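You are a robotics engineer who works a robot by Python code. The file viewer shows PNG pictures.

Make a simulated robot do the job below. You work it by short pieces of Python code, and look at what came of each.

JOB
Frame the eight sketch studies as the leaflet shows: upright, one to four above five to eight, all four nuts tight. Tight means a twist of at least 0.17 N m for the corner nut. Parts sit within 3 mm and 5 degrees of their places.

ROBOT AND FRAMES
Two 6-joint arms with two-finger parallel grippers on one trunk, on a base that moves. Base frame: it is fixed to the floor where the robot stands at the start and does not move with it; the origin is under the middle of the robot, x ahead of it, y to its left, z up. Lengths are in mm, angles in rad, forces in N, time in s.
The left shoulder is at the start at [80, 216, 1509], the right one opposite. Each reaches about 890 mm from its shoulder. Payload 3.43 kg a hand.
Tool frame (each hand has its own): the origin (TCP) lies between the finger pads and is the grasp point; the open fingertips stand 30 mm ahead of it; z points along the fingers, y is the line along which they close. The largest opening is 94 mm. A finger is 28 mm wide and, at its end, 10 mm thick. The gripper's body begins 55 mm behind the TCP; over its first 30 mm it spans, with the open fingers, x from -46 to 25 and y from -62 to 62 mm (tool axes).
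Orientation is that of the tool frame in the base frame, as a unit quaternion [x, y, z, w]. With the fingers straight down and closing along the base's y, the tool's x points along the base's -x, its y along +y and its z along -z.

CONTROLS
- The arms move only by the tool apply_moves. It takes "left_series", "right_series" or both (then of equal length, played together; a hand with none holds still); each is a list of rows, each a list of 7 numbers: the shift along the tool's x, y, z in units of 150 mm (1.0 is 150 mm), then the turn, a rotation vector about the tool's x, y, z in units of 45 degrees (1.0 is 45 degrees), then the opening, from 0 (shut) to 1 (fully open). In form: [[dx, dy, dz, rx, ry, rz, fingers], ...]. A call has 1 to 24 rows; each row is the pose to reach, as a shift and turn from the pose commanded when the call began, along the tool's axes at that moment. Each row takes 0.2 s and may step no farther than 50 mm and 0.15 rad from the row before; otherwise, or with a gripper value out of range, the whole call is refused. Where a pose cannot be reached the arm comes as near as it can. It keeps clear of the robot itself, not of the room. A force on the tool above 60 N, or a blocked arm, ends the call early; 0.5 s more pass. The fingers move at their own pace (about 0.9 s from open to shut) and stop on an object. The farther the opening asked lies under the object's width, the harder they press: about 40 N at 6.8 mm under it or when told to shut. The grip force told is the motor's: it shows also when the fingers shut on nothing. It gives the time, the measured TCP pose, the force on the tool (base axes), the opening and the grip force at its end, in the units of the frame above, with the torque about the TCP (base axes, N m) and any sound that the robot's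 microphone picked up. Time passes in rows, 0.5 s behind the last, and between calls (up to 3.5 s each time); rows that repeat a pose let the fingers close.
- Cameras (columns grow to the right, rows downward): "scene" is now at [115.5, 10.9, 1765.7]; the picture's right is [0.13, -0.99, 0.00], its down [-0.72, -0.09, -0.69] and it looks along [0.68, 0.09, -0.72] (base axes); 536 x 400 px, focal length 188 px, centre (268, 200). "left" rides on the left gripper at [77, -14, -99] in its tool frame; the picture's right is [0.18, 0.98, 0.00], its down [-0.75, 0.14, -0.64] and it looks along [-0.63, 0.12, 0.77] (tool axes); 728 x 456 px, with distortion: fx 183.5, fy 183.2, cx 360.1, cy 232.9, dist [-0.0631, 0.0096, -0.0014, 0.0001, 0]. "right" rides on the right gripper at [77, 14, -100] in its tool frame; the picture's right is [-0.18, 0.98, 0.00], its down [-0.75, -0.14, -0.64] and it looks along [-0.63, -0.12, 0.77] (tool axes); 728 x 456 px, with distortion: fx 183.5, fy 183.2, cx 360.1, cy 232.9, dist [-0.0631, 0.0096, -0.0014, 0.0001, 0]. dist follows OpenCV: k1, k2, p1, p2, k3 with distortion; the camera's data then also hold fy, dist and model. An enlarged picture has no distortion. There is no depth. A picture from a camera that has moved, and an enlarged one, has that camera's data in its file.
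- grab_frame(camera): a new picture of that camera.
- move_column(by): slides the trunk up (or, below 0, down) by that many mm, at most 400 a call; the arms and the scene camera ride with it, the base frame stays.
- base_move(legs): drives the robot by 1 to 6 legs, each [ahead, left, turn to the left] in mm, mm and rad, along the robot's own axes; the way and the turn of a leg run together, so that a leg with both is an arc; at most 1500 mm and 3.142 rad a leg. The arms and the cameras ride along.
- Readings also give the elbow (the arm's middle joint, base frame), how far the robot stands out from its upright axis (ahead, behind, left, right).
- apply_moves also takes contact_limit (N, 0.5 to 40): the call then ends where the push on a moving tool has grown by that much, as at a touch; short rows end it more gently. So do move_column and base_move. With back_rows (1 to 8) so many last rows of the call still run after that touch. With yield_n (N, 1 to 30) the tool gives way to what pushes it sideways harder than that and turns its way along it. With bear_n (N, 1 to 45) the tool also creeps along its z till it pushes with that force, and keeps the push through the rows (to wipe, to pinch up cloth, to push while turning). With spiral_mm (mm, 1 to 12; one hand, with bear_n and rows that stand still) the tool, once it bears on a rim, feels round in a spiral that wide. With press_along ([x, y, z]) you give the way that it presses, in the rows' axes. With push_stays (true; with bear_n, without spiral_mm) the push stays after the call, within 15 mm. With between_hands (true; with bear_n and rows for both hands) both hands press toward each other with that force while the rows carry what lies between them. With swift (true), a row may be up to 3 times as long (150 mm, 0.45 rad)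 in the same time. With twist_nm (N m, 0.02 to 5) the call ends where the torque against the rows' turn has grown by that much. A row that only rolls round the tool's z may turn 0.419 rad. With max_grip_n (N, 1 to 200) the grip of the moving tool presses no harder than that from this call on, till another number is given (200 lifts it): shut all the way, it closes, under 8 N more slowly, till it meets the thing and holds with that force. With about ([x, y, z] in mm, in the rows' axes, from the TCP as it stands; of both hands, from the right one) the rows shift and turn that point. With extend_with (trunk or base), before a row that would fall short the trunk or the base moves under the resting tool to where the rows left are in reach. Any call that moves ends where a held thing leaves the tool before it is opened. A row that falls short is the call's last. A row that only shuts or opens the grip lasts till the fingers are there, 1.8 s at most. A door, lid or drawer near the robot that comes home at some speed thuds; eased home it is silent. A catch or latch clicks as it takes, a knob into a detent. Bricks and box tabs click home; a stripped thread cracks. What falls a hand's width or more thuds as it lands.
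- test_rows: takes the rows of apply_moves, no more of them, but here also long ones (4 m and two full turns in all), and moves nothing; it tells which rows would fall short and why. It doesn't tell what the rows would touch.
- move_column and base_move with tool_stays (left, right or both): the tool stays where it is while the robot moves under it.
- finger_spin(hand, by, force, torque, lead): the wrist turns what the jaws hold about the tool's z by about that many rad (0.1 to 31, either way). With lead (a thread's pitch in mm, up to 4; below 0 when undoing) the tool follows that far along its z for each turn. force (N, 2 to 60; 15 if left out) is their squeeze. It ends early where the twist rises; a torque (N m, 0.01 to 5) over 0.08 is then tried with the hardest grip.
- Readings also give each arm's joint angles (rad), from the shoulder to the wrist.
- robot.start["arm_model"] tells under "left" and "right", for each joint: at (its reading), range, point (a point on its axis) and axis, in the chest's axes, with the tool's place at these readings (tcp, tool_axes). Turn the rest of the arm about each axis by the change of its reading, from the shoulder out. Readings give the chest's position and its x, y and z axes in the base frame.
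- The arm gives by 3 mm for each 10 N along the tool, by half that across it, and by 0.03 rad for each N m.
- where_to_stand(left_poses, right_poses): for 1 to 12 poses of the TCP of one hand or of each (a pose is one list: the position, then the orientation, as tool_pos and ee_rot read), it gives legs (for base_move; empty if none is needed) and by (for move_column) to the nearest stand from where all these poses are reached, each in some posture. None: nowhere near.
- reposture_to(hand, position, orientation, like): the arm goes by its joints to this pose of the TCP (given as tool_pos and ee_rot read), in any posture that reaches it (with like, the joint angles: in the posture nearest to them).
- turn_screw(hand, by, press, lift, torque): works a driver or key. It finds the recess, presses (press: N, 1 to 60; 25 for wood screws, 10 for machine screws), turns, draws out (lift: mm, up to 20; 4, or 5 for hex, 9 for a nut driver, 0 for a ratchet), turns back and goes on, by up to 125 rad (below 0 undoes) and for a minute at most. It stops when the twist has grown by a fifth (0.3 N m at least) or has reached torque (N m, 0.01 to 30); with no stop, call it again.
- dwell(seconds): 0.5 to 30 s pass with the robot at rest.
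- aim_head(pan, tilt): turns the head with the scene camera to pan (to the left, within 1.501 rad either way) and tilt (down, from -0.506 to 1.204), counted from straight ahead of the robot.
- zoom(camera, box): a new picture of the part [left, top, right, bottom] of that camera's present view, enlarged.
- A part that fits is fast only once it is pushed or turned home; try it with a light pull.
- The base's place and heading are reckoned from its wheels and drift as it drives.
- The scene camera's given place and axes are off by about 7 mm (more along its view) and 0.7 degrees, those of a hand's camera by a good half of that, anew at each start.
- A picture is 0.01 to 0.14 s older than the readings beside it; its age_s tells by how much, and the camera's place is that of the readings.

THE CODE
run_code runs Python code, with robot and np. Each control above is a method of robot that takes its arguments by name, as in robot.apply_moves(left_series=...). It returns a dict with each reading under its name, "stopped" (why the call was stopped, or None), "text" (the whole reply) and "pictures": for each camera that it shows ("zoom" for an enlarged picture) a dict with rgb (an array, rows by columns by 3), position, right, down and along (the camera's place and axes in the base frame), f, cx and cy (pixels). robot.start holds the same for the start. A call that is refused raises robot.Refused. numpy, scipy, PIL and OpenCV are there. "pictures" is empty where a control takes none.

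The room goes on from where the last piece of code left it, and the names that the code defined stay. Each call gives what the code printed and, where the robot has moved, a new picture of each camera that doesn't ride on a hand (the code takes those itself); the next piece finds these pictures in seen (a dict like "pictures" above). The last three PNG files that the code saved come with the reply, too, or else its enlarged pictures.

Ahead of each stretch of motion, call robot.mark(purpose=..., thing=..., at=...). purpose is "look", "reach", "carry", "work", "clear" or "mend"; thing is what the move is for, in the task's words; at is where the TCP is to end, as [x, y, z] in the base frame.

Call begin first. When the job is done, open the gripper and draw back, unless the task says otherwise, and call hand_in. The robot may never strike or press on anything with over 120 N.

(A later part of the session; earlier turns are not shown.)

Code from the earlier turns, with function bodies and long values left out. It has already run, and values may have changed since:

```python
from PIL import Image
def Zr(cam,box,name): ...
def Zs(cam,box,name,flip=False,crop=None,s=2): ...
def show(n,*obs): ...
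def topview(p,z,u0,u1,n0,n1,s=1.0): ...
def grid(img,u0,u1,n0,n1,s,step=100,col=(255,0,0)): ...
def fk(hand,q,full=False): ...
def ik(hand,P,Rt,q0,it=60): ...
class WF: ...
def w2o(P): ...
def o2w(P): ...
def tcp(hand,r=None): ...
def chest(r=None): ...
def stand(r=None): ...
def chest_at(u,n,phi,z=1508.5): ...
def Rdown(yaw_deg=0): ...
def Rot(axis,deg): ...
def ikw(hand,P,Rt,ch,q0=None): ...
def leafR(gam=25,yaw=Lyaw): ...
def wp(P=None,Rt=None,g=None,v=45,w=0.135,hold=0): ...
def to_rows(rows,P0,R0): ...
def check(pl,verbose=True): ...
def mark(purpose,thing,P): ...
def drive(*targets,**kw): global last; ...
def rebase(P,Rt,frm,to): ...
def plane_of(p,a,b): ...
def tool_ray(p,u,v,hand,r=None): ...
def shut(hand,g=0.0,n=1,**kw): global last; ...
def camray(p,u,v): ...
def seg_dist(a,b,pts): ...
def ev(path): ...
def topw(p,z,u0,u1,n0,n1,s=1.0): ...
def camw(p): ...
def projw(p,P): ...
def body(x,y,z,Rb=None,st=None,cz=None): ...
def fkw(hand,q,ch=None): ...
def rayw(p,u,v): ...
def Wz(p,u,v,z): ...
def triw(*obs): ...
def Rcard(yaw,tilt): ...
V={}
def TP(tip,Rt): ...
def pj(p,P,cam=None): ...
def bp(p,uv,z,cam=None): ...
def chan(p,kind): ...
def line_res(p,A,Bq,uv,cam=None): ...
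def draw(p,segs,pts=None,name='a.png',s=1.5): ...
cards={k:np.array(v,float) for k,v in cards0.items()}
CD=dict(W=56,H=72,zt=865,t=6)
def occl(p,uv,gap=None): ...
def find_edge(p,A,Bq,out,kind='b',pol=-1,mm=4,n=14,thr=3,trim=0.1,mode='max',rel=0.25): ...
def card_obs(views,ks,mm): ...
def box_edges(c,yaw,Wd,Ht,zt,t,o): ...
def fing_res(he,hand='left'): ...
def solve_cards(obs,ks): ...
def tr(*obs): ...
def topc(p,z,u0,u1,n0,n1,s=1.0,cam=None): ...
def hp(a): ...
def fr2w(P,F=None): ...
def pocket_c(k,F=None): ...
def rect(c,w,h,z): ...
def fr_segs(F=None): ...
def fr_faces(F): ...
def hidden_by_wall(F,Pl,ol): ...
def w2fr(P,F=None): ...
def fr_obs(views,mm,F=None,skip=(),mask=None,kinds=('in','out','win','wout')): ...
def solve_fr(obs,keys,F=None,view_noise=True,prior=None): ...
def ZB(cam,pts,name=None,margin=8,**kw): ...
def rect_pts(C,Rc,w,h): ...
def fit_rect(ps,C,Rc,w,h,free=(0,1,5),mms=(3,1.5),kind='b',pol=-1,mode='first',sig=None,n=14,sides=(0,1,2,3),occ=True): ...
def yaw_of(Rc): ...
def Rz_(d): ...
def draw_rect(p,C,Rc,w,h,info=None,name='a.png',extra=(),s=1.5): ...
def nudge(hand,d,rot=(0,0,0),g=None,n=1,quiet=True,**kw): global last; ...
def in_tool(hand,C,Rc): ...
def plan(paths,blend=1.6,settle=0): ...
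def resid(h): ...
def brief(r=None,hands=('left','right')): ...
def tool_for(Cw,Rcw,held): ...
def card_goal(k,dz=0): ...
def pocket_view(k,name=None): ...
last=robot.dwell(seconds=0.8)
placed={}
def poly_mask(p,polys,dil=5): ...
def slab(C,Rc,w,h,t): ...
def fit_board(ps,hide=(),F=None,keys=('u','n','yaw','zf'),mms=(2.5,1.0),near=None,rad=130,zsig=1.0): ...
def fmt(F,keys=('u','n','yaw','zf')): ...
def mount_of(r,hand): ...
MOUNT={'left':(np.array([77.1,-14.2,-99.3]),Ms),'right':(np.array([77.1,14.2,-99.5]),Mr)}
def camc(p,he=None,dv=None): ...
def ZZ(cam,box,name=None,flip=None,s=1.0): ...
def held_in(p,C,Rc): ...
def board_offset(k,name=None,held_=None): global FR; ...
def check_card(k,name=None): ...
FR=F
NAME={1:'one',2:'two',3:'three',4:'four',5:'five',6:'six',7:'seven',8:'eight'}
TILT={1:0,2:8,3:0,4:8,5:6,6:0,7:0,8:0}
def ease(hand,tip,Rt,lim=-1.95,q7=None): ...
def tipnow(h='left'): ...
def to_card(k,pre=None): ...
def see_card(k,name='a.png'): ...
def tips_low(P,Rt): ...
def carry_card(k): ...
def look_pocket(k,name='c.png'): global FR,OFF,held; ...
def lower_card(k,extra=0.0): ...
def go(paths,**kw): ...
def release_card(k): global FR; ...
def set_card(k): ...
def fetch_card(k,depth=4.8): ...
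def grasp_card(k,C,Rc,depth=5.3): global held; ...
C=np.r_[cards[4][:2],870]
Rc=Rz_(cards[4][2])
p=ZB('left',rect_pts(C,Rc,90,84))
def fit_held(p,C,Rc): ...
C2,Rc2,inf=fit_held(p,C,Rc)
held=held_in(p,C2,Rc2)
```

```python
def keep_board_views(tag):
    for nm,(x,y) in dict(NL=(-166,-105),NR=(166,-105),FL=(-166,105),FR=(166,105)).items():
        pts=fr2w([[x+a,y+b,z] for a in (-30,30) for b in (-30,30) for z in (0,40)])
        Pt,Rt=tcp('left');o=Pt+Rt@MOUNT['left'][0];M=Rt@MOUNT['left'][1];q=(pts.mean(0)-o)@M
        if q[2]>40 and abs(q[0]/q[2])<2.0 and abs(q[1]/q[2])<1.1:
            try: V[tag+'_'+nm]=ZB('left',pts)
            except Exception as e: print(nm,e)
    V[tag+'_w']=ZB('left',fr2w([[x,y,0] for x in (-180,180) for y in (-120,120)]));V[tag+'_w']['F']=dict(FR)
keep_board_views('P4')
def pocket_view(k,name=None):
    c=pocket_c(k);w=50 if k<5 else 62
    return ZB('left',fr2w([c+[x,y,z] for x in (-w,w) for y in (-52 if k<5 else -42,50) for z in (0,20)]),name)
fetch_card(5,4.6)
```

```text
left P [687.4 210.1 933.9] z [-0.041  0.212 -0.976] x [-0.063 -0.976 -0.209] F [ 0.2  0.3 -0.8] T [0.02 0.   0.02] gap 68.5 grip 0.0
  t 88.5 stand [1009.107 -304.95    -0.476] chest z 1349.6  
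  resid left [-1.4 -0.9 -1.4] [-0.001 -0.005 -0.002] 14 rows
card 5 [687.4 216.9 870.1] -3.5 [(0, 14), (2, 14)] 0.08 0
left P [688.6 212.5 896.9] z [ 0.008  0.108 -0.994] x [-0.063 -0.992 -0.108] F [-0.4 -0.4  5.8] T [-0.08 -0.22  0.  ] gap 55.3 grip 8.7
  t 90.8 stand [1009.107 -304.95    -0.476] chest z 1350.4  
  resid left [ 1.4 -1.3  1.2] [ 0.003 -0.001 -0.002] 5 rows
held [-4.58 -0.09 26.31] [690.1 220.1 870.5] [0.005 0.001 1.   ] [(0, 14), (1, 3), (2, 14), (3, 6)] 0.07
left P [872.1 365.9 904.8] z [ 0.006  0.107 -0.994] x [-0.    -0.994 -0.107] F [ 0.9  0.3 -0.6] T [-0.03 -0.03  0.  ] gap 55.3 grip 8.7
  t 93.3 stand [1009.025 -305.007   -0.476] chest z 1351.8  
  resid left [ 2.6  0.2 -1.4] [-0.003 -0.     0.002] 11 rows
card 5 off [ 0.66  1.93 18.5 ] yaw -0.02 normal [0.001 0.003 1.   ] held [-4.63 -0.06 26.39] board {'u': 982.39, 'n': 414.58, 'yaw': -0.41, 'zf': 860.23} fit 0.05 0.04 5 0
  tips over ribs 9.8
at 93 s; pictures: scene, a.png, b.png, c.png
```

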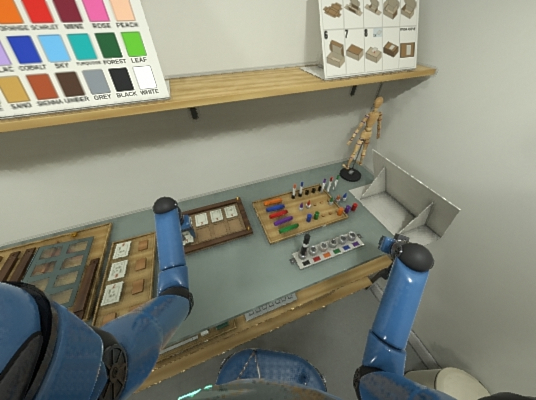

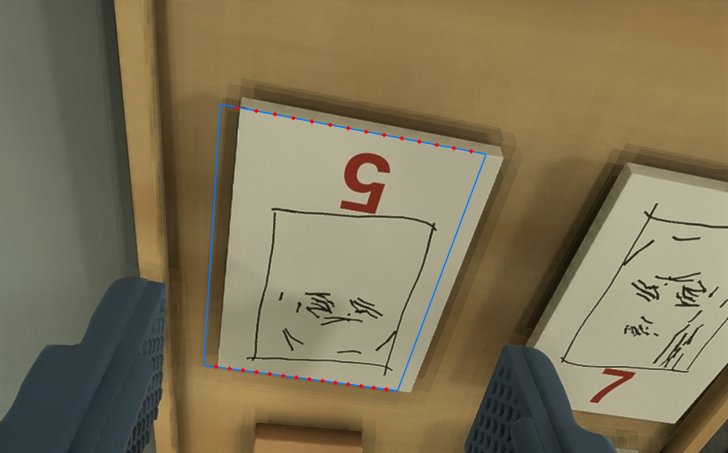

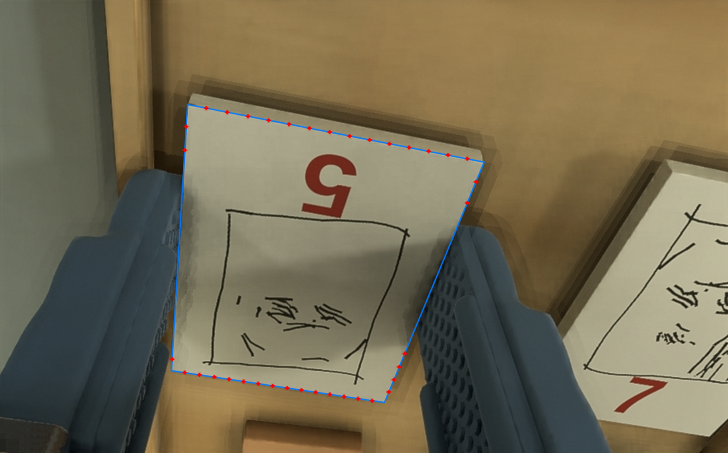

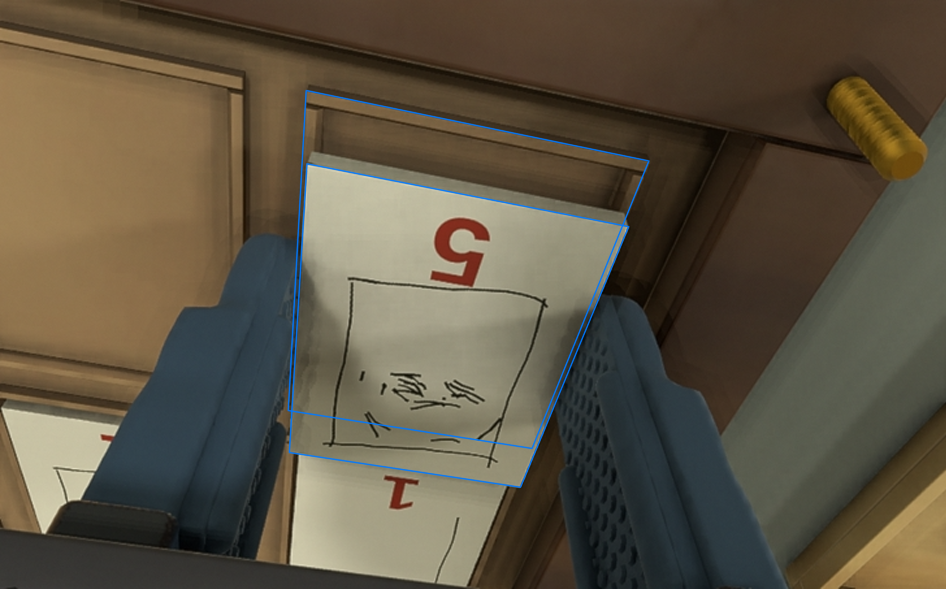

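```python
def see_card(k,name='a.png'):
    u,n,y=cards[k];C0=np.array([u,n,CD['zt']]);p=ZB('left',rect_pts(C0,Rz_(y),100,100));best=None
    for du in (0,-4,-8,-12,4):
        for dn in (0,-4,4):
            try: r=fit_rect([p],C0+[du,dn,0],Rz_(y),56,72,free=(0,1,2,5),sig=[20,20,1,.05,.05,.3])
            except Exception: continue
            sc=sum(n_ for i,n_ in r[2]['n'])-2*r[2]['bad']-20*r[2]['med']-abs(r[0][2]-CD['zt'])
            if best is None or sc>best[0]: best=(sc,r)
    C,Rc,inf=best[1];print('card',k,C.round(1),round(yaw_of(Rc),1),inf['n'],inf['med'],inf['bad'])
    draw_rect(p,C,Rc,56,72,inf,name,s=1.0);cards[k]=np.r_[C[:2],yaw_of(Rc)%360 if abs(y)>90 else yaw_of(Rc)];V['card%d'%k]=p
    assert len(inf['n'])==4
    return C,Rc
set_card(5);keep_board_views('P5')
for k in (6,7,8): cards[k][0]-=4
C,Rc=to_card(6)
```

```text
left P [869.9 363.9 895.8] z [ 0.005  0.11  -0.994] x [-0.    -0.994 -0.11 ] F [ 0.7  0.5 -0.4] T [ 0.01 -0.01 -0.02] gap 55.3 grip 8.8
  t 94.2 stand [1009.107 -304.95    -0.476] chest z 1351.8  
  resid left [ 0.2  0.1 -0.4] [0.001 0.001 0.001] 3 rows
card 5 off [0.13 0.22 8.87] yaw -0.0 normal [ 0.002 -0.     1.   ] held [-4.69 -0.08 26.4 ] board {'u': 981.75, 'n': 414.45, 'yaw': -0.44, 'zf': 860.51} fit 0.02 0.08 7 0
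  tips over ribs 0.2
left P [870.1 363.8 895.7] z [ 0.005  0.108 -0.994] x [-0.002 -0.994 -0.108] F [0.4 0.2 1.2] T [-0.02  0.03  0.01] gap 61.3 grip 0.1
  t 94.7 stand [1009.107 -304.95    -0.476] chest z 1351.8  
card 5 lies at [0.04 0.02 5.07] yaw -0.07 normal [-0.001  0.003  1.   ] board {'u': 981.92, 'n': 414.29, 'yaw': -0.48, 'zf': 860.55} fit 0.05 0.14 7
left P [603.8 405.7 934.4] z [ 0.  0. -1.] x [0.053 0.999 0.   ] F [ 0.4 -0.4 -0.1] T [-0.02 -0.01  0.01] gap 68.4 grip 0.1
  t 98.5 stand [1009.107 -304.95    -0.476] chest z 1351.8  
  resid left [-0.   0.6 -1.6] [0.    0.    0.002] 16 rows
card 6 [604.2 408.1 869.9] 175.7 [(0, 14), (1, 14), (2, 14), (3, 14)] 0.15 0
at 98 s; pictures: scene, c.png, a.png
```

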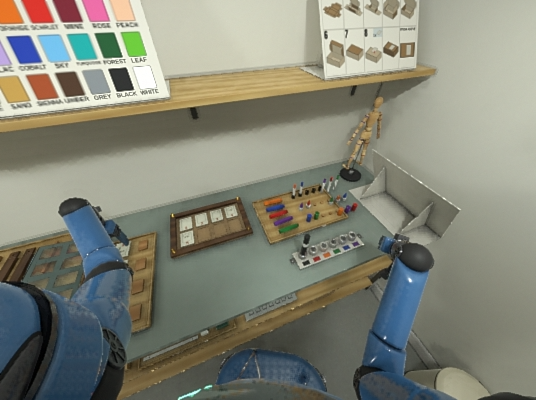

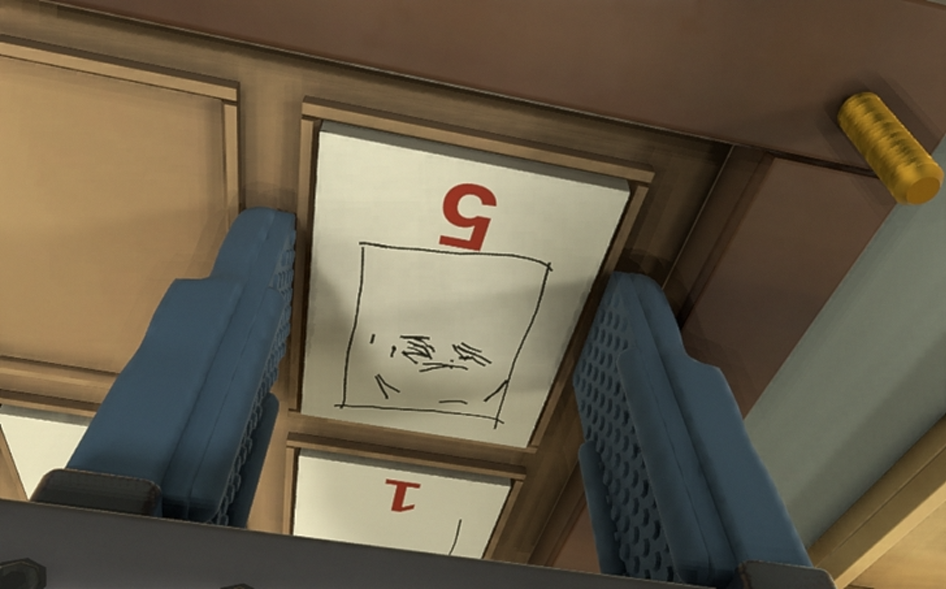

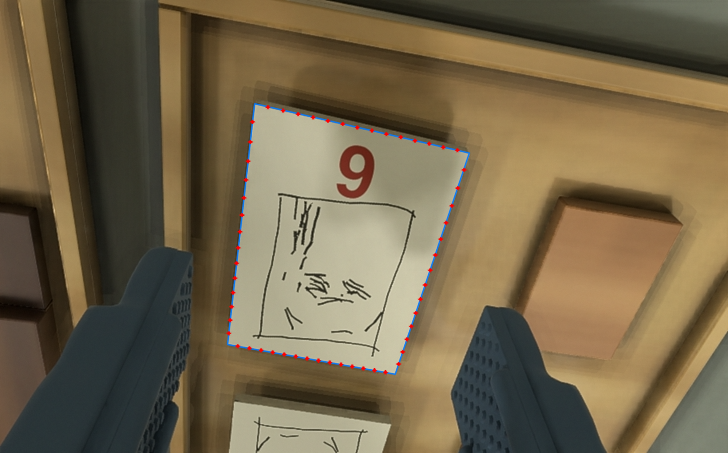

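```python
V['T6_a']=ZB('left',[[u,n,865] for u in (250,530) for n in (380,610)]);V['T6_b']=ZB('left',[[u,n,865] for u in (250,530) for n in (180,420)])
grasp_card(6,C,Rc,depth=4.4)
assert 53<last['left_finger_gap']<57.5 and held[0][2]<27.4,'check the grip'
carry_card(6)
assert abs(OFF[0][0])<4 and abs(OFF[0][1])<4
set_card(6);keep_board_views('P6')
draw(V['T6_a'],[],None,'a.png',1.5)
```

```text
left P [602.2 409.3 895.7] z [ 0.001 -0.003 -1.   ] x [ 0.075  0.997 -0.003] F [ 0.1  0.2 -0.1] T [-0.02 -0.01  0.  ] gap 55.4 grip 7.8
  t 100.6 stand [1009.107 -304.95    -0.476] chest z 1351.8  
  resid left [-2.   1.3 -0.3] [-0.003 -0.001  0.   ] 5 rows
held [-0.49 -0.06 24.35] [602.4 408.3 870.9] [ 0.004 -0.003  1.   ] [(0, 14), (1, 3), (2, 14), (3, 6)] 0.06
left P [944.5 368.5 903.2] z [ 0.002  0.008 -1.   ] x [-0.008 -1.    -0.008] F [ 0.2  0.2 -0.4] T [-0.01  0.    0.03] gap 55.4 grip 7.6
  t 104.7 stand [1009.107 -304.95    -0.476] chest z 1351.8  
  resid left [-0.1 -1.5 -1.6] [ 0.003 -0.006 -0.004] 19 rows
card 6 off [ 0.73 -2.57 19.24] yaw -0.31 normal [-0.007 -0.004  1.   ] held [-0.36 -0.04 24.23] board {'u': 981.8, 'n': 414.81, 'yaw': -0.49, 'zf': 860.19} fit 0.03 0.15 7 0
  tips over ribs 10.2
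left P [943.8 371.2 895.3] z [-0.003  0.004 -1.   ] x [ 0.005 -1.    -0.004] F [ 0.5  0.3 -1. ] T [-0.04 -0.01 -0.01] gap 55.4 grip 8.5
  t 105.6 stand [1009.107 -304.95    -0.476] chest z 1351.8  
  resid left [-0.  -0.9  1. ] [-0.002  0.001  0.005] 3 rows
card 6 off [ 0.94  0.98 10.11] yaw 0.21 normal [-0.003  0.001  1.   ] held [-0.37 -0.07 24.26] board {'u': 980.8, 'n': 414.7, 'yaw': -0.3, 'zf': 860.24} fit 0.03 0.09 6 0
  tips over ribs 1.1
left P [944.7 371.7 894.6] z [-0.003  0.004 -1.   ] x [ 0.005 -1.    -0.004] F [ 0.2  0.  -0. ] T [-0.01 -0.02  0.  ] gap 61.6 grip 0.0
  t 106.4 stand [1009.107 -304.95    -0.476] chest z 1351.8  
card 6 lies at [0.35 0.12 5.24] yaw -0.09 normal [-0.004  0.003  1.   ] board {'u': 981.75, 'n': 415.23, 'yaw': -0.34, 'zf': 860.17} fit 0.05 0.13 7
at 106 s; pictures: scene, b.png, c.png, a.png
```

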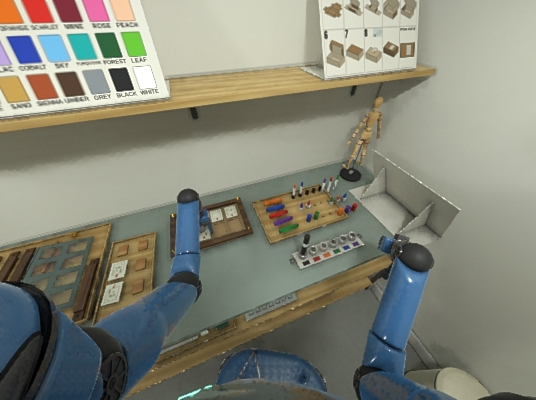

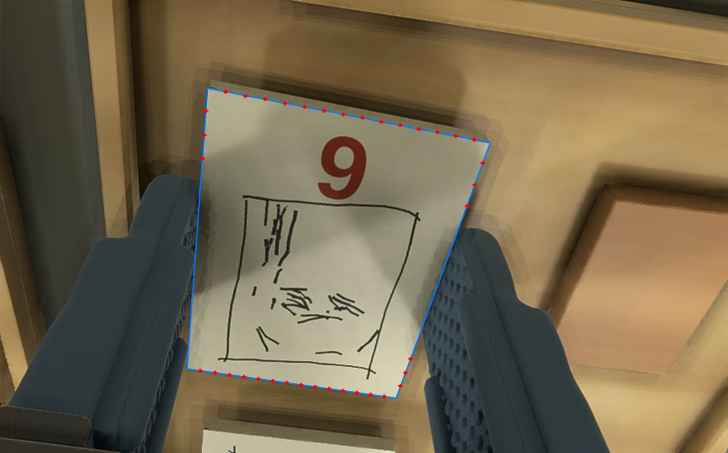

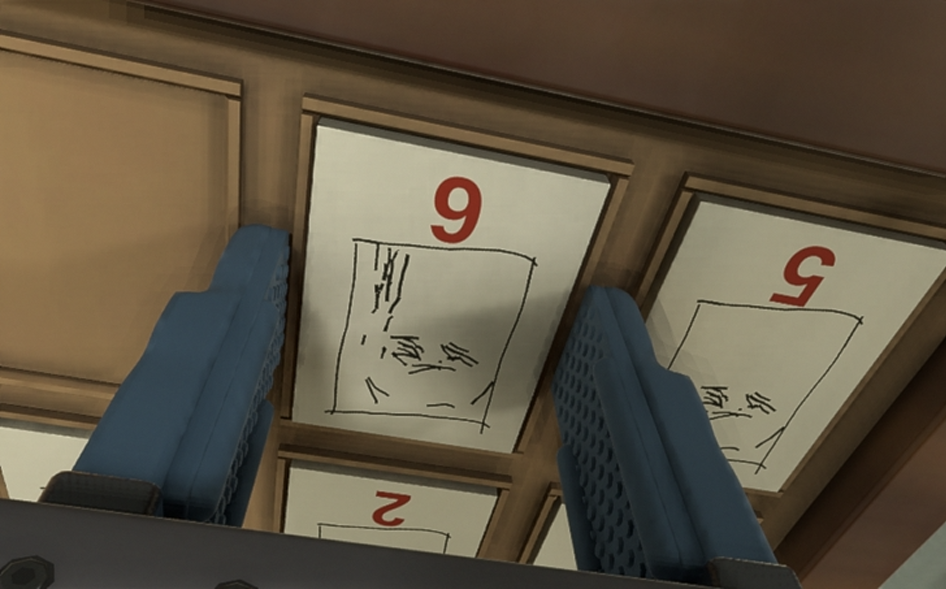

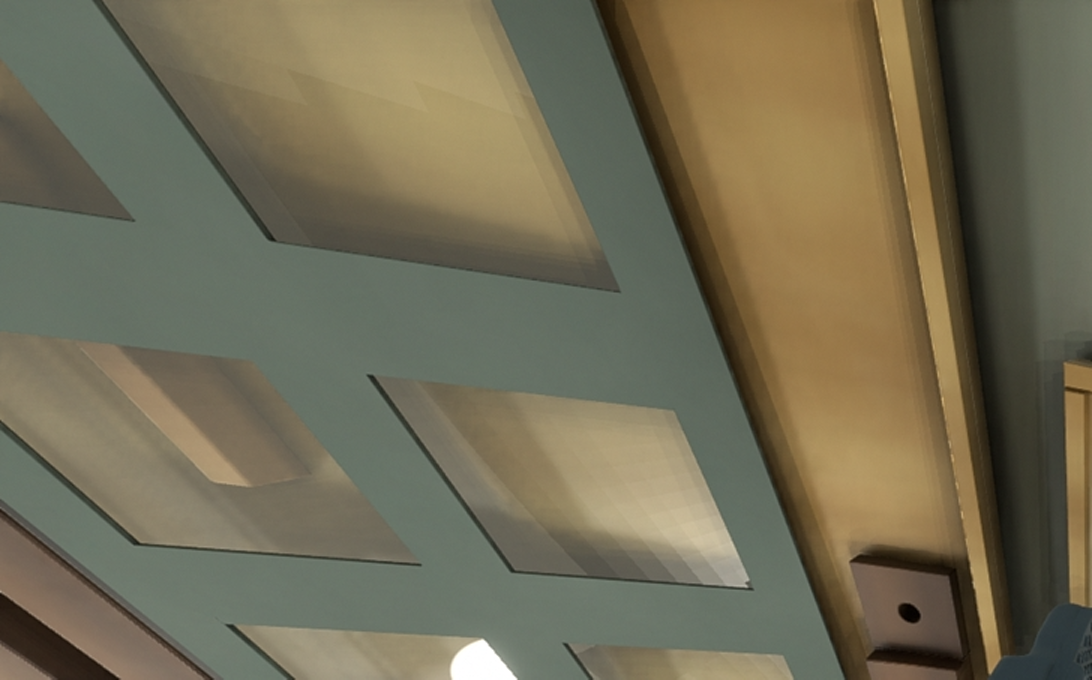

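```python
cards[7][:2]+=[-4,3];cards[8][:2]+=[-2,3]
C,Rc=to_card(7)
V['T7_a']=ZB('left',[[u,n,865] for u in (250,530) for n in (180,330)]);V['T7_b']=ZB('left',[[u,n,865] for u in (420,530) for n in (170,280)])
grasp_card(7,C,Rc,depth=4.4)
assert 53<last['left_finger_gap']<57.5 and held[0][2]<27.4,'check the grip'
carry_card(7)
assert abs(OFF[0][0])<4 and abs(OFF[0][1])<4
set_card(7);keep_board_views('P7')
draw(V['T7_b'],[],None,'a.png',1.5)
```

```text
left P [598.4 219.8 936.1] z [-0.098  0.143 -0.985] x [0.058 0.989 0.138] F [ 0.2 -1.   0.1] T [-0.02  0.01  0.  ] gap 68.3 grip 0.0
  t 110.0 stand [1009.107 -304.95    -0.476] chest z 1351.8  
  resid left [0.2 0.9 0.6] [ 0.004 -0.005  0.007] 16 rows
card 7 [597.8 222.3 870.7] 175.7 [(0, 14), (1, 14), (2, 14), (3, 14)] 0.11 0
left P [597.1 223.9 896.1] z [-0.008 -0.002 -1.   ] x [ 0.08   0.997 -0.003] F [ 0.8  0.1 -0.3] T [-0.05 -0.01 -0.02] gap 55.1 grip 10.3
  t 112.3 stand [1009.107 -304.95    -0.476] chest z 1351.8  
  resid left [-0.7  1.6 -0.2] [-0.002  0.008 -0.004] 6 rows
held [-0.59 -0.04 25.3 ] [597.6 222.5 870.6] [ 0.001 -0.002  1.   ] [(0, 14), (1, 3), (2, 14), (3, 6)] 0.07
left P [1019.5  368.7  904.4] z [ 0.006  0.006 -1.   ] x [-0.015 -1.    -0.006] F [-0.9  0.2 -0.2] T [ 0.02 -0.05  0.  ] gap 55.4 grip 9.6
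  t 116.6 stand [1009.107 -304.95    -0.476] chest z 1351.8  
  resid left [ 1.2 -1.6 -0.1] [ 0.001  0.    -0.006] 19 rows
card 7 off [ 0.65 -1.31 18.2 ] yaw -0.34 normal [-0.001 -0.003  1.   ] held [-0.53 -0.07 25.34] board {'u': 982.29, 'n': 415.26, 'yaw': -0.4, 'zf': 860.5} fit 0.04 0.09 7 0
  tips over ribs 10.2
left P [1018.4  369.3  895.9] z [ 0.006  0.003 -1.   ] x [-0.006 -1.    -0.003] F [-0.7  0.8  0.7] T [-0.02 -0.01  0.04] gap 55.4 grip 9.7
  t 117.6 stand [1009.107 -304.95    -0.476] chest z 1351.8  
  resid left [ 0.4 -1.7  1.3] [-0.002 -0.001 -0.001] 3 rows
card 7 off [ 0.83 -0.69  9.02] yaw 0.15 normal [-0.002 -0.001  1.   ] held [-0.51 -0.08 25.31] board {'u': 981.54, 'n': 415.45, 'yaw': -0.44, 'zf': 860.6} fit 0.03 0.13 7 0
  tips over ribs 1.0
left P [1017.4  370.2  895.7] z [ 0.006  0.003 -1.   ] x [-0.006 -1.    -0.003] F [-0.1  0.2 -0.5] T [ 0.03  0.01 -0.02] gap 61.4 grip 0.0
  t 118.1 stand [1009.107 -304.95    -0.476] chest z 1351.8  
card 7 lies at [ 0.01 -0.26  5.2 ] yaw 0.01 normal [-0.003  0.004  1.   ] board {'u': 981.33, 'n': 415.68, 'yaw': -0.45, 'zf': 860.66} fit 0.04 0.19 7
at 118 s; pictures: scene, b.png, c.png, a.png
```

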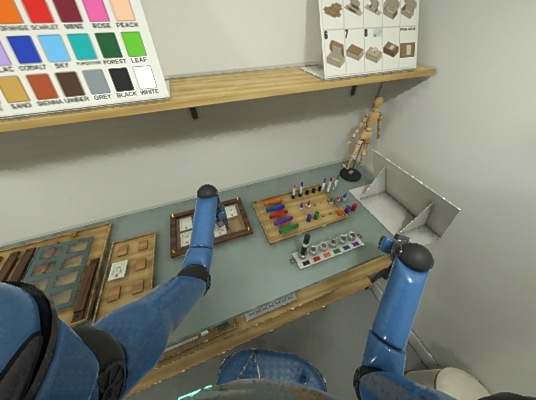

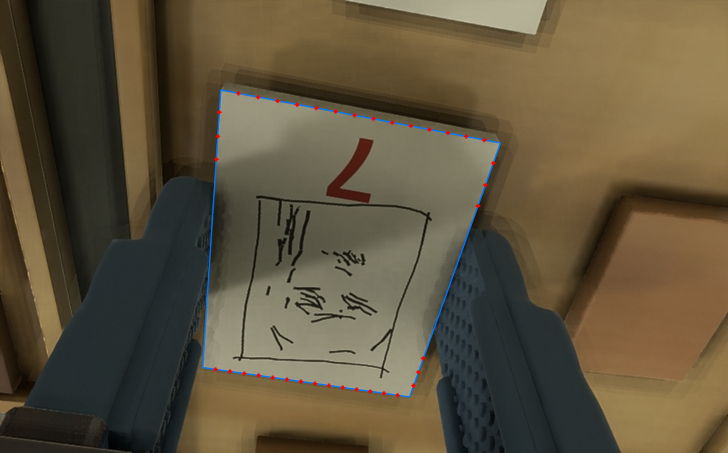

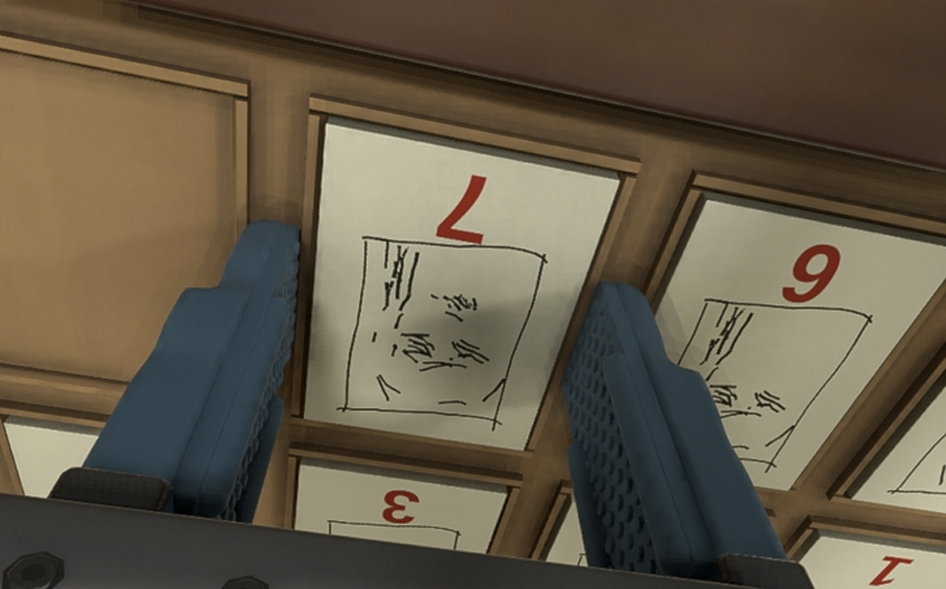

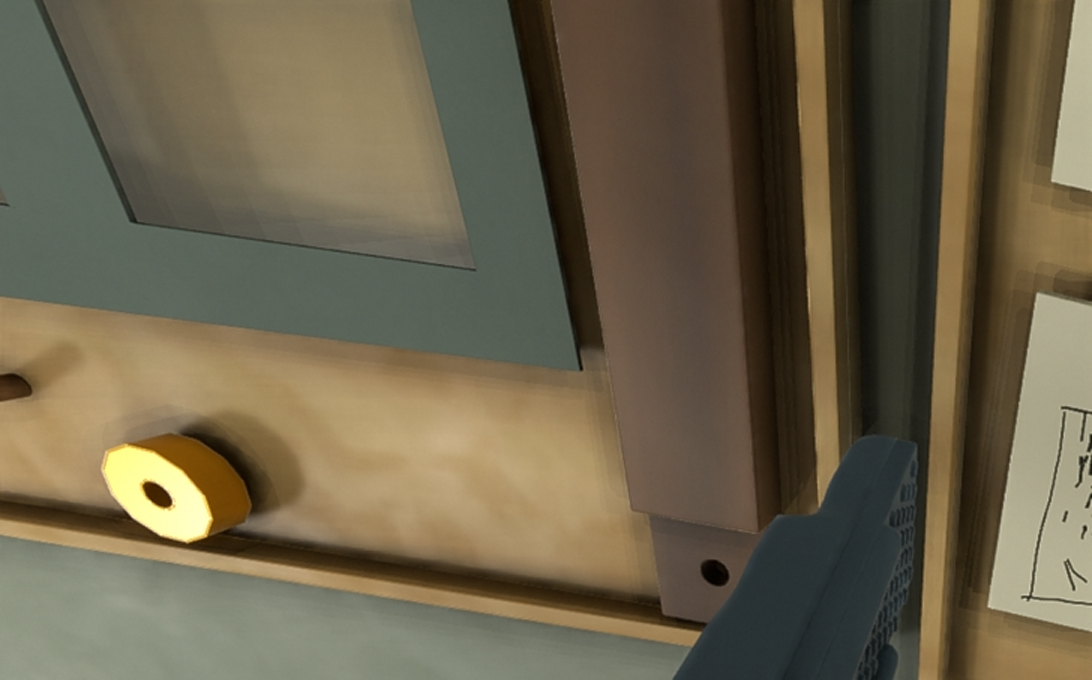

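```python
cards[8][:2]=[603.5,314]
C,Rc=to_card(8)
V['T8_a']=ZB('left',[[u,n,865] for u in (250,530) for n in (220,420)]);V['T8_b']=ZB('left',[[u,n,865] for u in (250,530) for n in (380,610)]);V['T8_c']=ZB('left',[[u,n,865] for u in (250,480) for n in (225,260)])
grasp_card(8,C,Rc,depth=4.4)
assert 53<last['left_finger_gap']<57.5 and held[0][2]<27.4,'check the grip'
carry_card(8)
assert abs(OFF[0][0])<4 and abs(OFF[0][1])<4
set_card(8);keep_board_views('P8')
draw(V['T8_a'],[],None,'a.png',1.5)
```

```text
left P [604.1 312.9 935.4] z [-0.019  0.036 -0.999] x [-0.031 -0.999 -0.035] F [-0.5  0.2  1.4] T [ 0.01 -0.    0.  ] gap 68.3 grip 0.1
  t 121.3 stand [1009.107 -304.95    -0.476] chest z 1351.8  
  resid left [ 0.1 -0.2 -0.6] [0.005 0.002 0.004] 13 rows
card 8 [602.5 312.5 870.3] -3.0 [(0, 14), (1, 14), (2, 14), (3, 14)] 0.08 0
left P [602.8 313.1 896.9] z [-0.002  0.001 -1.   ] x [-0.055 -0.998 -0.001] F [-0.  -0.5  1. ] T [ 0.01 -0.    0.01] gap 55.3 grip 8.5
  t 123.4 stand [1009.107 -304.95    -0.476] chest z 1351.8  
  resid left [0.3 0.6 0.7] [ 0.001  0.002 -0.002] 5 rows
held [-0.98 -0.06 24.66] [602.9 313.5 871.8] [-0.003  0.     1.   ] [(0, 14), (1, 4), (2, 14), (3, 6)] 0.07
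left P [1091.5  369.4  903.3] z [-0.006  0.001 -1.   ] x [-0.008 -1.    -0.001] F [-0.4 -0.4  0.1] T [0.02 0.04 0.03] gap 55.5 grip 8.0
  t 127.3 stand [1009.107 -304.95    -0.476] chest z 1351.8  
  resid left [-0.5 -0.4 -1.7] [-0.    -0.    -0.003] 17 rows
card 8 off [ 0.36 -0.56 17.99] yaw -0.29 normal [-0.012  0.004  1.   ] held [-0.97 -0.02 25.91] board {'u': 980.55, 'n': 416.06, 'yaw': -0.49, 'zf': 860.05} fit 0.04 0.1 5 0
  tips over ribs 10.6
left P [1090.5  370.1  893.6] z [-0.007 -0.001 -1.   ] x [ 0.    -1.     0.001] F [0.5 0.5 0.7] T [0.02 0.01 0.04] gap 55.5 grip 9.0
  t 128.1 stand [1009.107 -304.95    -0.476] chest z 1351.8  
  resid left [-1.  -0.1 -0.5] [-0.002  0.001  0.002] 3 rows
card 8 off [-0.75 -0.25  7.38] yaw 0.11 normal [-0.011  0.004  1.   ] held [-0.99 -0.02 25.96] board {'u': 980.78, 'n': 415.91, 'yaw': -0.46, 'zf': 860.27} fit 0.02 0.09 4 0
  tips over ribs 0.0
left P [1091.8  369.7  895.5] z [-0.007 -0.001 -1.   ] x [ 0.    -1.     0.001] F [ 0.  -0.2  0.4] T [ 0.01 -0.01  0.02] gap 61.3 grip 0.1
  t 128.9 stand [1009.107 -304.95    -0.476] chest z 1351.8  
Traceback (most recent call last):
  File "code67", line 4, in release_card
    shut('left',0.65);off,nz,F=check_card(k,'c.png');ok=abs(off[0])<1.6 and abs(off[1])<1.6 and off[2]<5.9 and np.hypot(*nz[:2])<0.015
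                               ~~~~~~~~~~^^^^^^^^^^^
  File "code62", line 7, in check_card
    F,inf=fit_board([p],[slab(Cc,Rcc,56,72,5)],near=pocket_c(k))
          ~~~~~~~~~^^^^^^^^^^^^^^^^^^^^^^^^^^^^^^^^^^^^^^^^^^^^^
  File "code59", line 30, in fit_board
    s=least_squares(f,[F[k] for k in keys]);F.update(zip(keys,map(float,s.x)))
  File "code59", line 28, in f
    e=np.concatenate([line_res(p,fr2w(fs[j][0],G_),fr2w(fs[j][1],G_),uv) for p,j,uv in obs])/0.8
      ~~~~~~~~~~~~~~^^^^^^^^^^^^^^^^^^^^^^^^^^^^^^^^^^^^^^^^^^^^^^^^^^^^^^^^^^^^^^^^^^^^^^^^
ValueError: need at least one array to concatenate
at 129 s; pictures: scene, a.png, b.png, c.png
```

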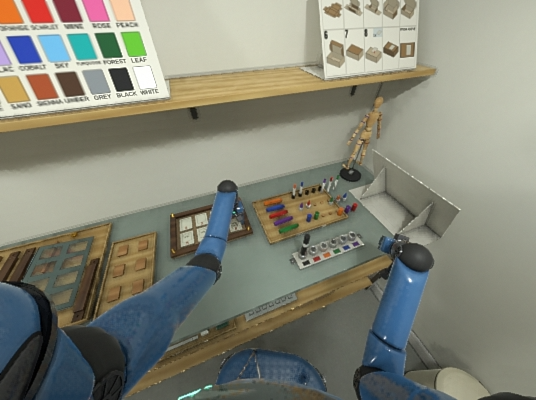

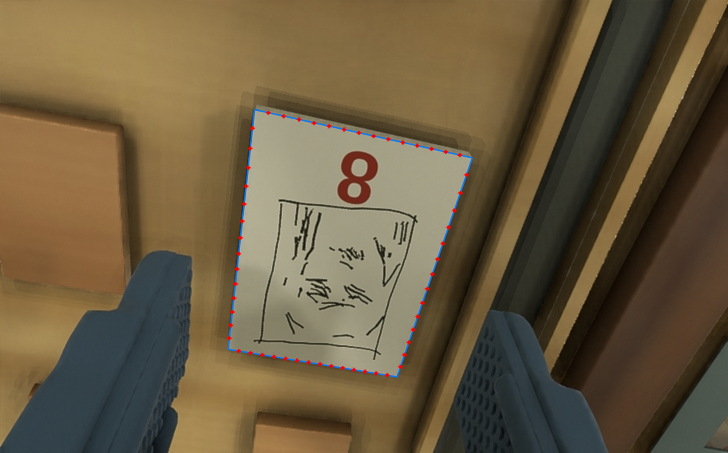

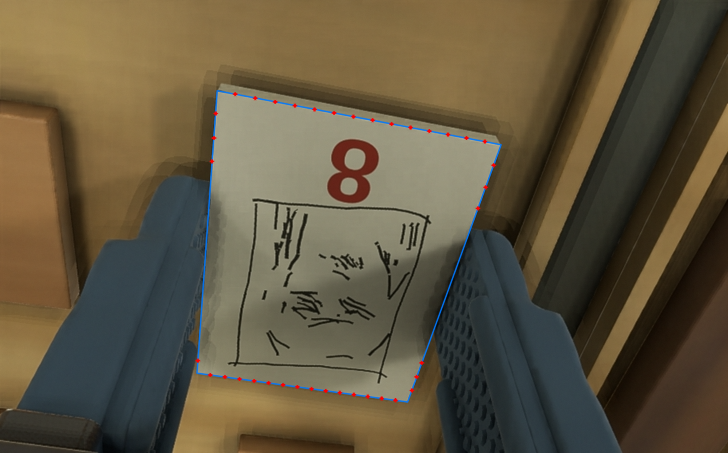

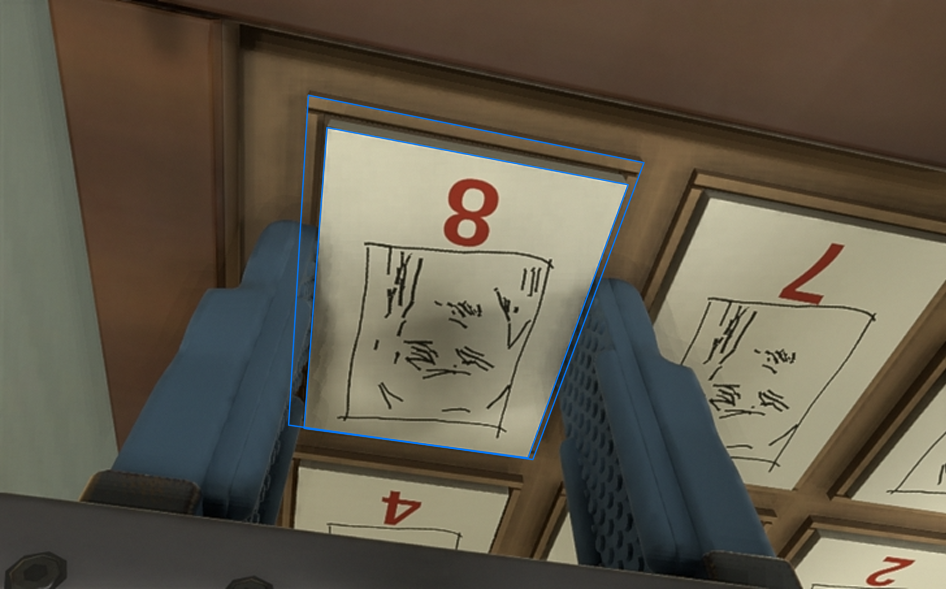

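```python
p=ZB('left',fr2w([pocket_c(8)+[x,y,z] for x in (-115,60) for y in (-55,60) for z in (0,20)]),'a.png',s=1.6)
for k in (8,7):
    Cc,Rcc,ih=fit_rect([p],*card_goal(k),56,72,free=range(6),sig=[5,5,5,.1,.1,.1]);print(k,(w2fr(Cc)-pocket_c(k)).round(2),round(yaw_of(Rcc)-FR['yaw'],2),Rcc[:,2],ih['n'],ih['med'])
placed[8]=0;keep_board_views('P8');print([k for k in V if k[0]=='P'])
draw(V['P8_NR'],fr_segs(),None,'b.png',1.3);draw(V['P5_NL'],fr_segs(V['P5_w']['F']),None,'c.png',1.3)
```

```text
8 [ 0.2  -0.13  6.31] 0.06 [-0.003  0.005  1.   ] [(0, 14), (1, 11), (2, 14), (3, 7)] 0.05
7 [-0.38  0.19  5.56] 0.23 [0.007 0.006 1.   ] [(0, 14), (1, 4), (3, 14)] 0.02
['P4_FL', 'P4_FR', 'P4_w', 'P5_NL', 'P5_FL', 'P5_FR', 'P5_w', 'P6_NL', 'P6_FL', 'P6_FR', 'P6_w', 'P7_NL', 'P7_NR', 'P7_FL', 'P7_FR', 'P7_w', 'P8_NR', 'P8_FL', 'P8_FR', 'P8_w']
at 129 s; pictures: a.png, b.png, c.png
```

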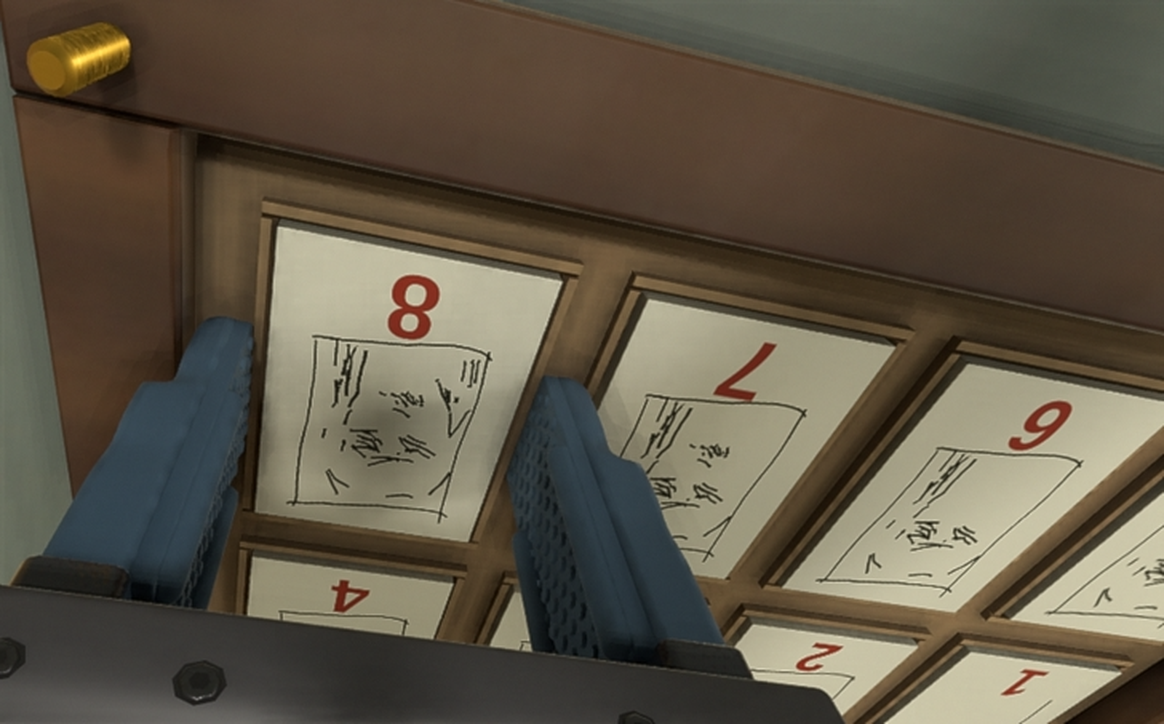

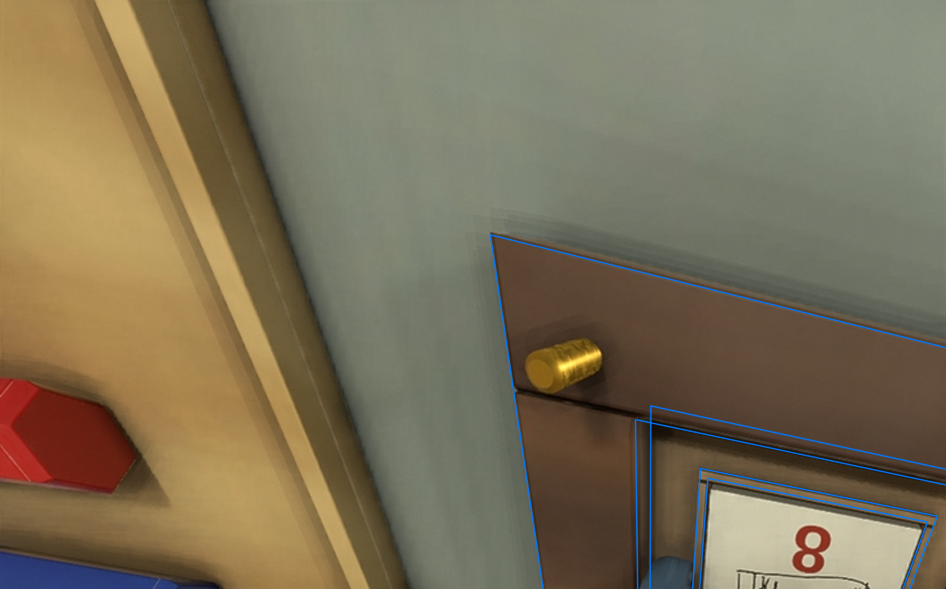

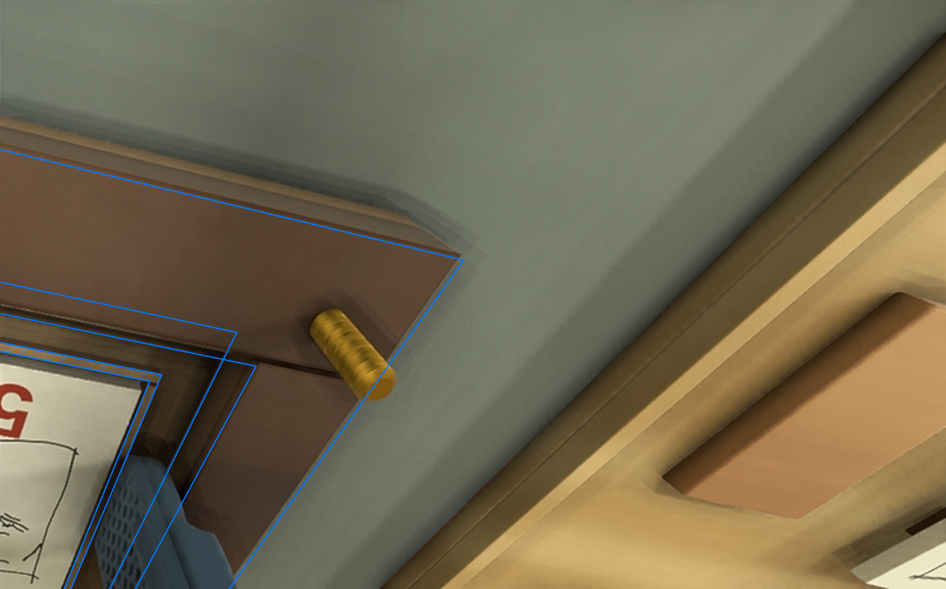

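```python
F5=V['P5_w']['F']
for p,F,b,t in ((V['P8_NR'],FR,(586,356),(540,372)),(V['P5_NL'],F5,(328,324),(379,388))):
    zo=0.8 if p is V['P8_NR'] else 0
    print('base',w2fr(bp(p,(np.array(b)+.5)/1.3-.5,F['zf']+15+zo),F).round(1),[w2fr(bp(p,(np.array(t)+.5)/1.3-.5,F['zf']+h+zo),F).round(1) for h in (36,38,40,42)])
for k in ('P4_FR','P5_FL','P7_NR','P6_NL'): pass
im=[np.asarray(V[k]['rgb']).astype(np.uint8) for k in ('P4_FR','P5_FL','P7_NR','P6_NL')]
Image.fromarray(np.vstack([np.hstack(im[:2]),np.hstack(im[2:])])).save('a.png')
draw(V['T8_a'],[],None,'b.png',1.3);draw(V['T7_a'],[],None,'c.png',1.3)
```

```text
base [ 164.7 -104.2   15.8] [array([ 165.7, -103.9,   36.8]), array([ 164.9, -104.3,   38.8]), array([ 164.1, -104.7,   40.8]), array([ 163.3, -105.1,   42.8])]
base [-164.4 -104.7   15. ] [array([-166. , -103.7,   36. ]), array([-164.5, -104.5,   38. ]), array([-163. , -105.3,   40. ]), array([-161.5, -106.1,   42. ])]
at 129 s; pictures: a.png, b.png, c.png
```

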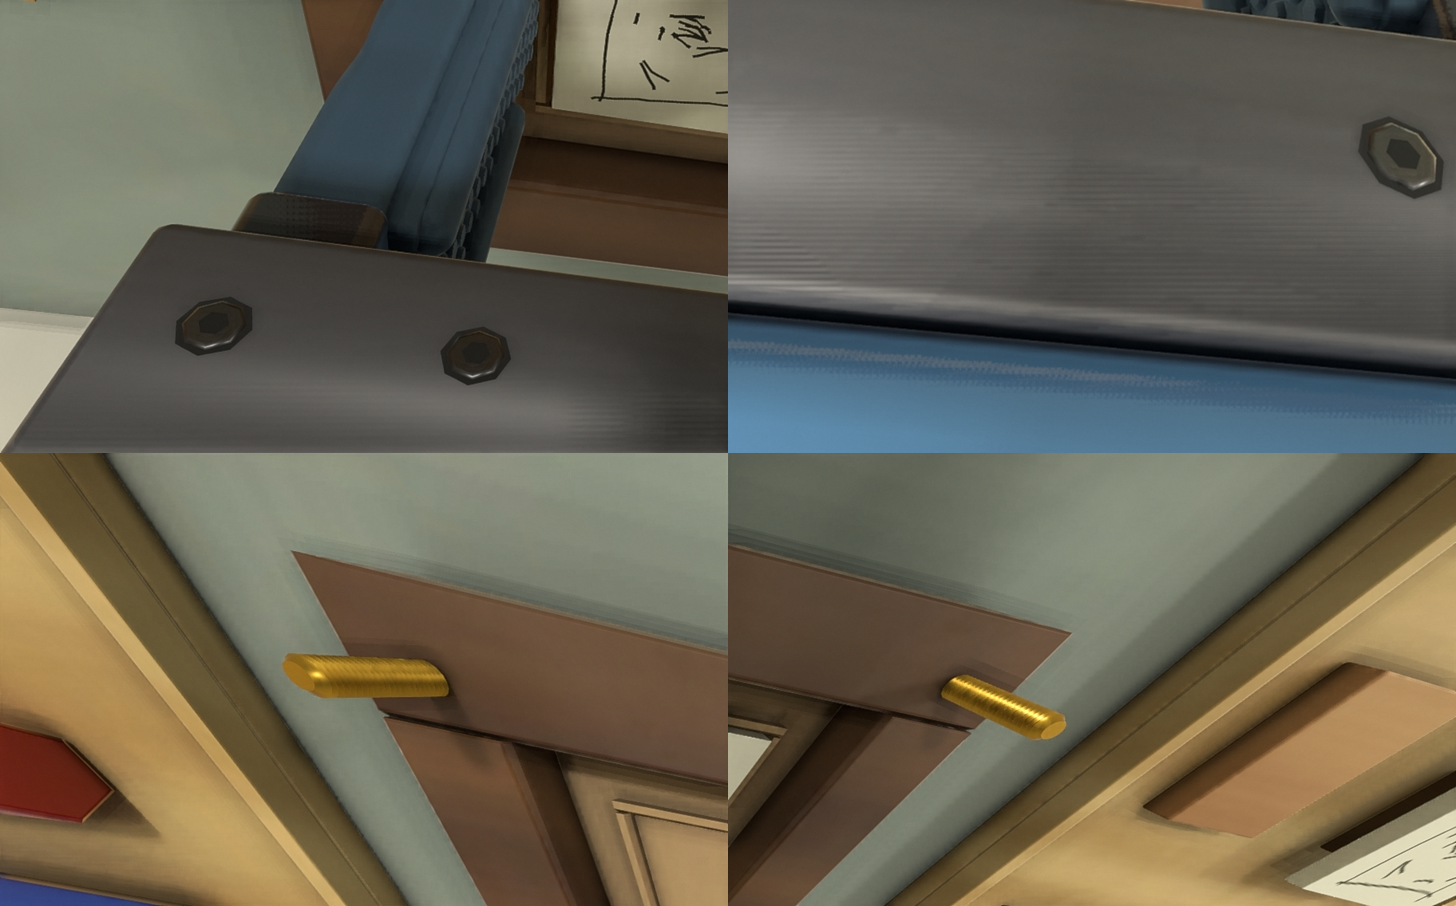

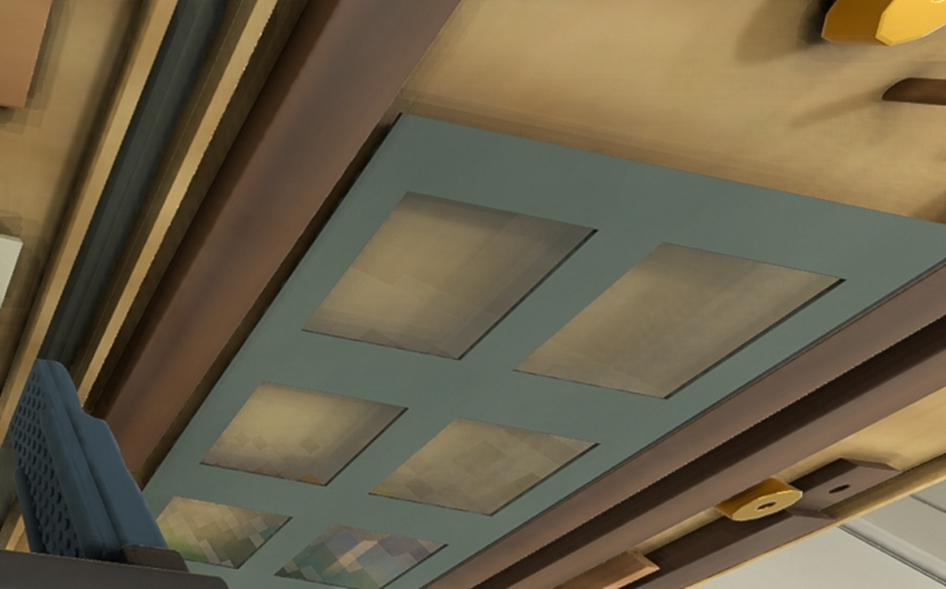

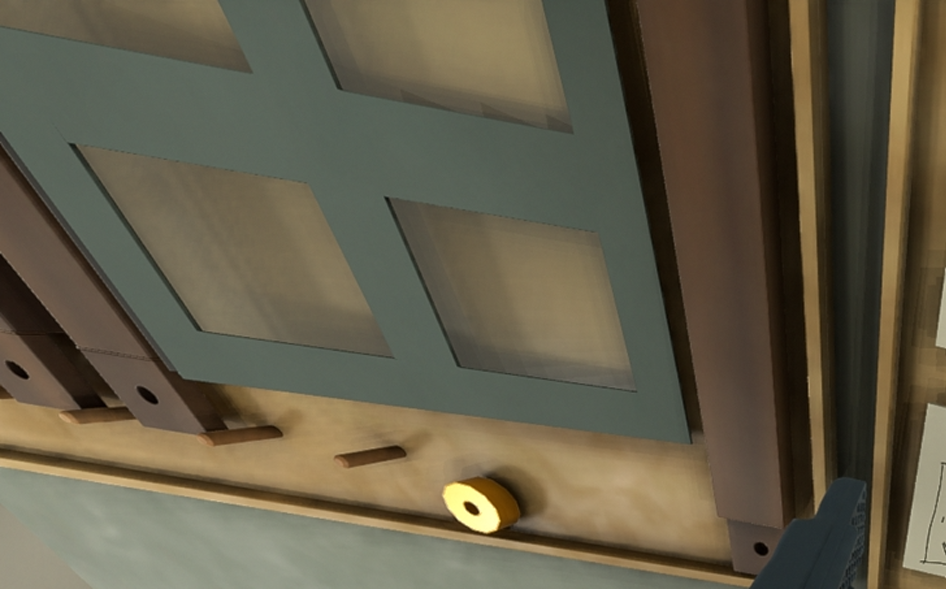

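```python
FR.update(WW=311.,WH=189.,wh=15.,ww=25.)
STUD={'NL':(-164.5,-104.5),'NR':(164.5,-104.5),'FL':(-164.5,104.5),'FR':(164.5,104.5)}
def t13(a,b): return tr((V['T7_a'],*((np.array(a)+.5)/1.3-.5)),(V['T8_a'],*((np.array(b)+.5)/1.3-.5)))
pts=[t13(a,b) for a,b in [((385,198),(461,359)),((596,232),(302,330)),((636,391),(408,192)),((457,366),(597,230)),((690,443),(402,113)),((68,143),(667,399)),((310,183),(514,371)),((393,356),(666,244)),((199,331),(846,279))]]
for x in pts: print(x)
Q=np.array([x[0] for x in pts]);A=np.c_[Q[:,0]-370,Q[:,1]-300,np.ones(len(Q))];co=np.linalg.lstsq(A,Q[:,2],rcond=None)[0];print(co)
```

```text
(array([381.8, 295.6, 869.3]), [0.4, 0.4])
(array([448.6, 296.4, 862.2]), [0.4, 0.4])
(array([449.9, 245.4, 863.3]), [0.6, 0.6])
(array([382.3, 245.2, 869.5]), [0.2, 0.2])
(array([466.9, 226.8, 860.2]), [0.4, 0.4])
(array([291.3, 295.7, 878.7]), [0.1, 0.1])
(array([360.6, 296. , 872.8]), [0.8, 0.8])
(array([359.5, 245.3, 872.7]), [0.8, 0.8])
(array([293.6, 244.6, 879.5]), [0.2, 0.2])
[ -0.108  -0.006 870.849]
at 129 s; pictures: none, as the robot has not moved
```

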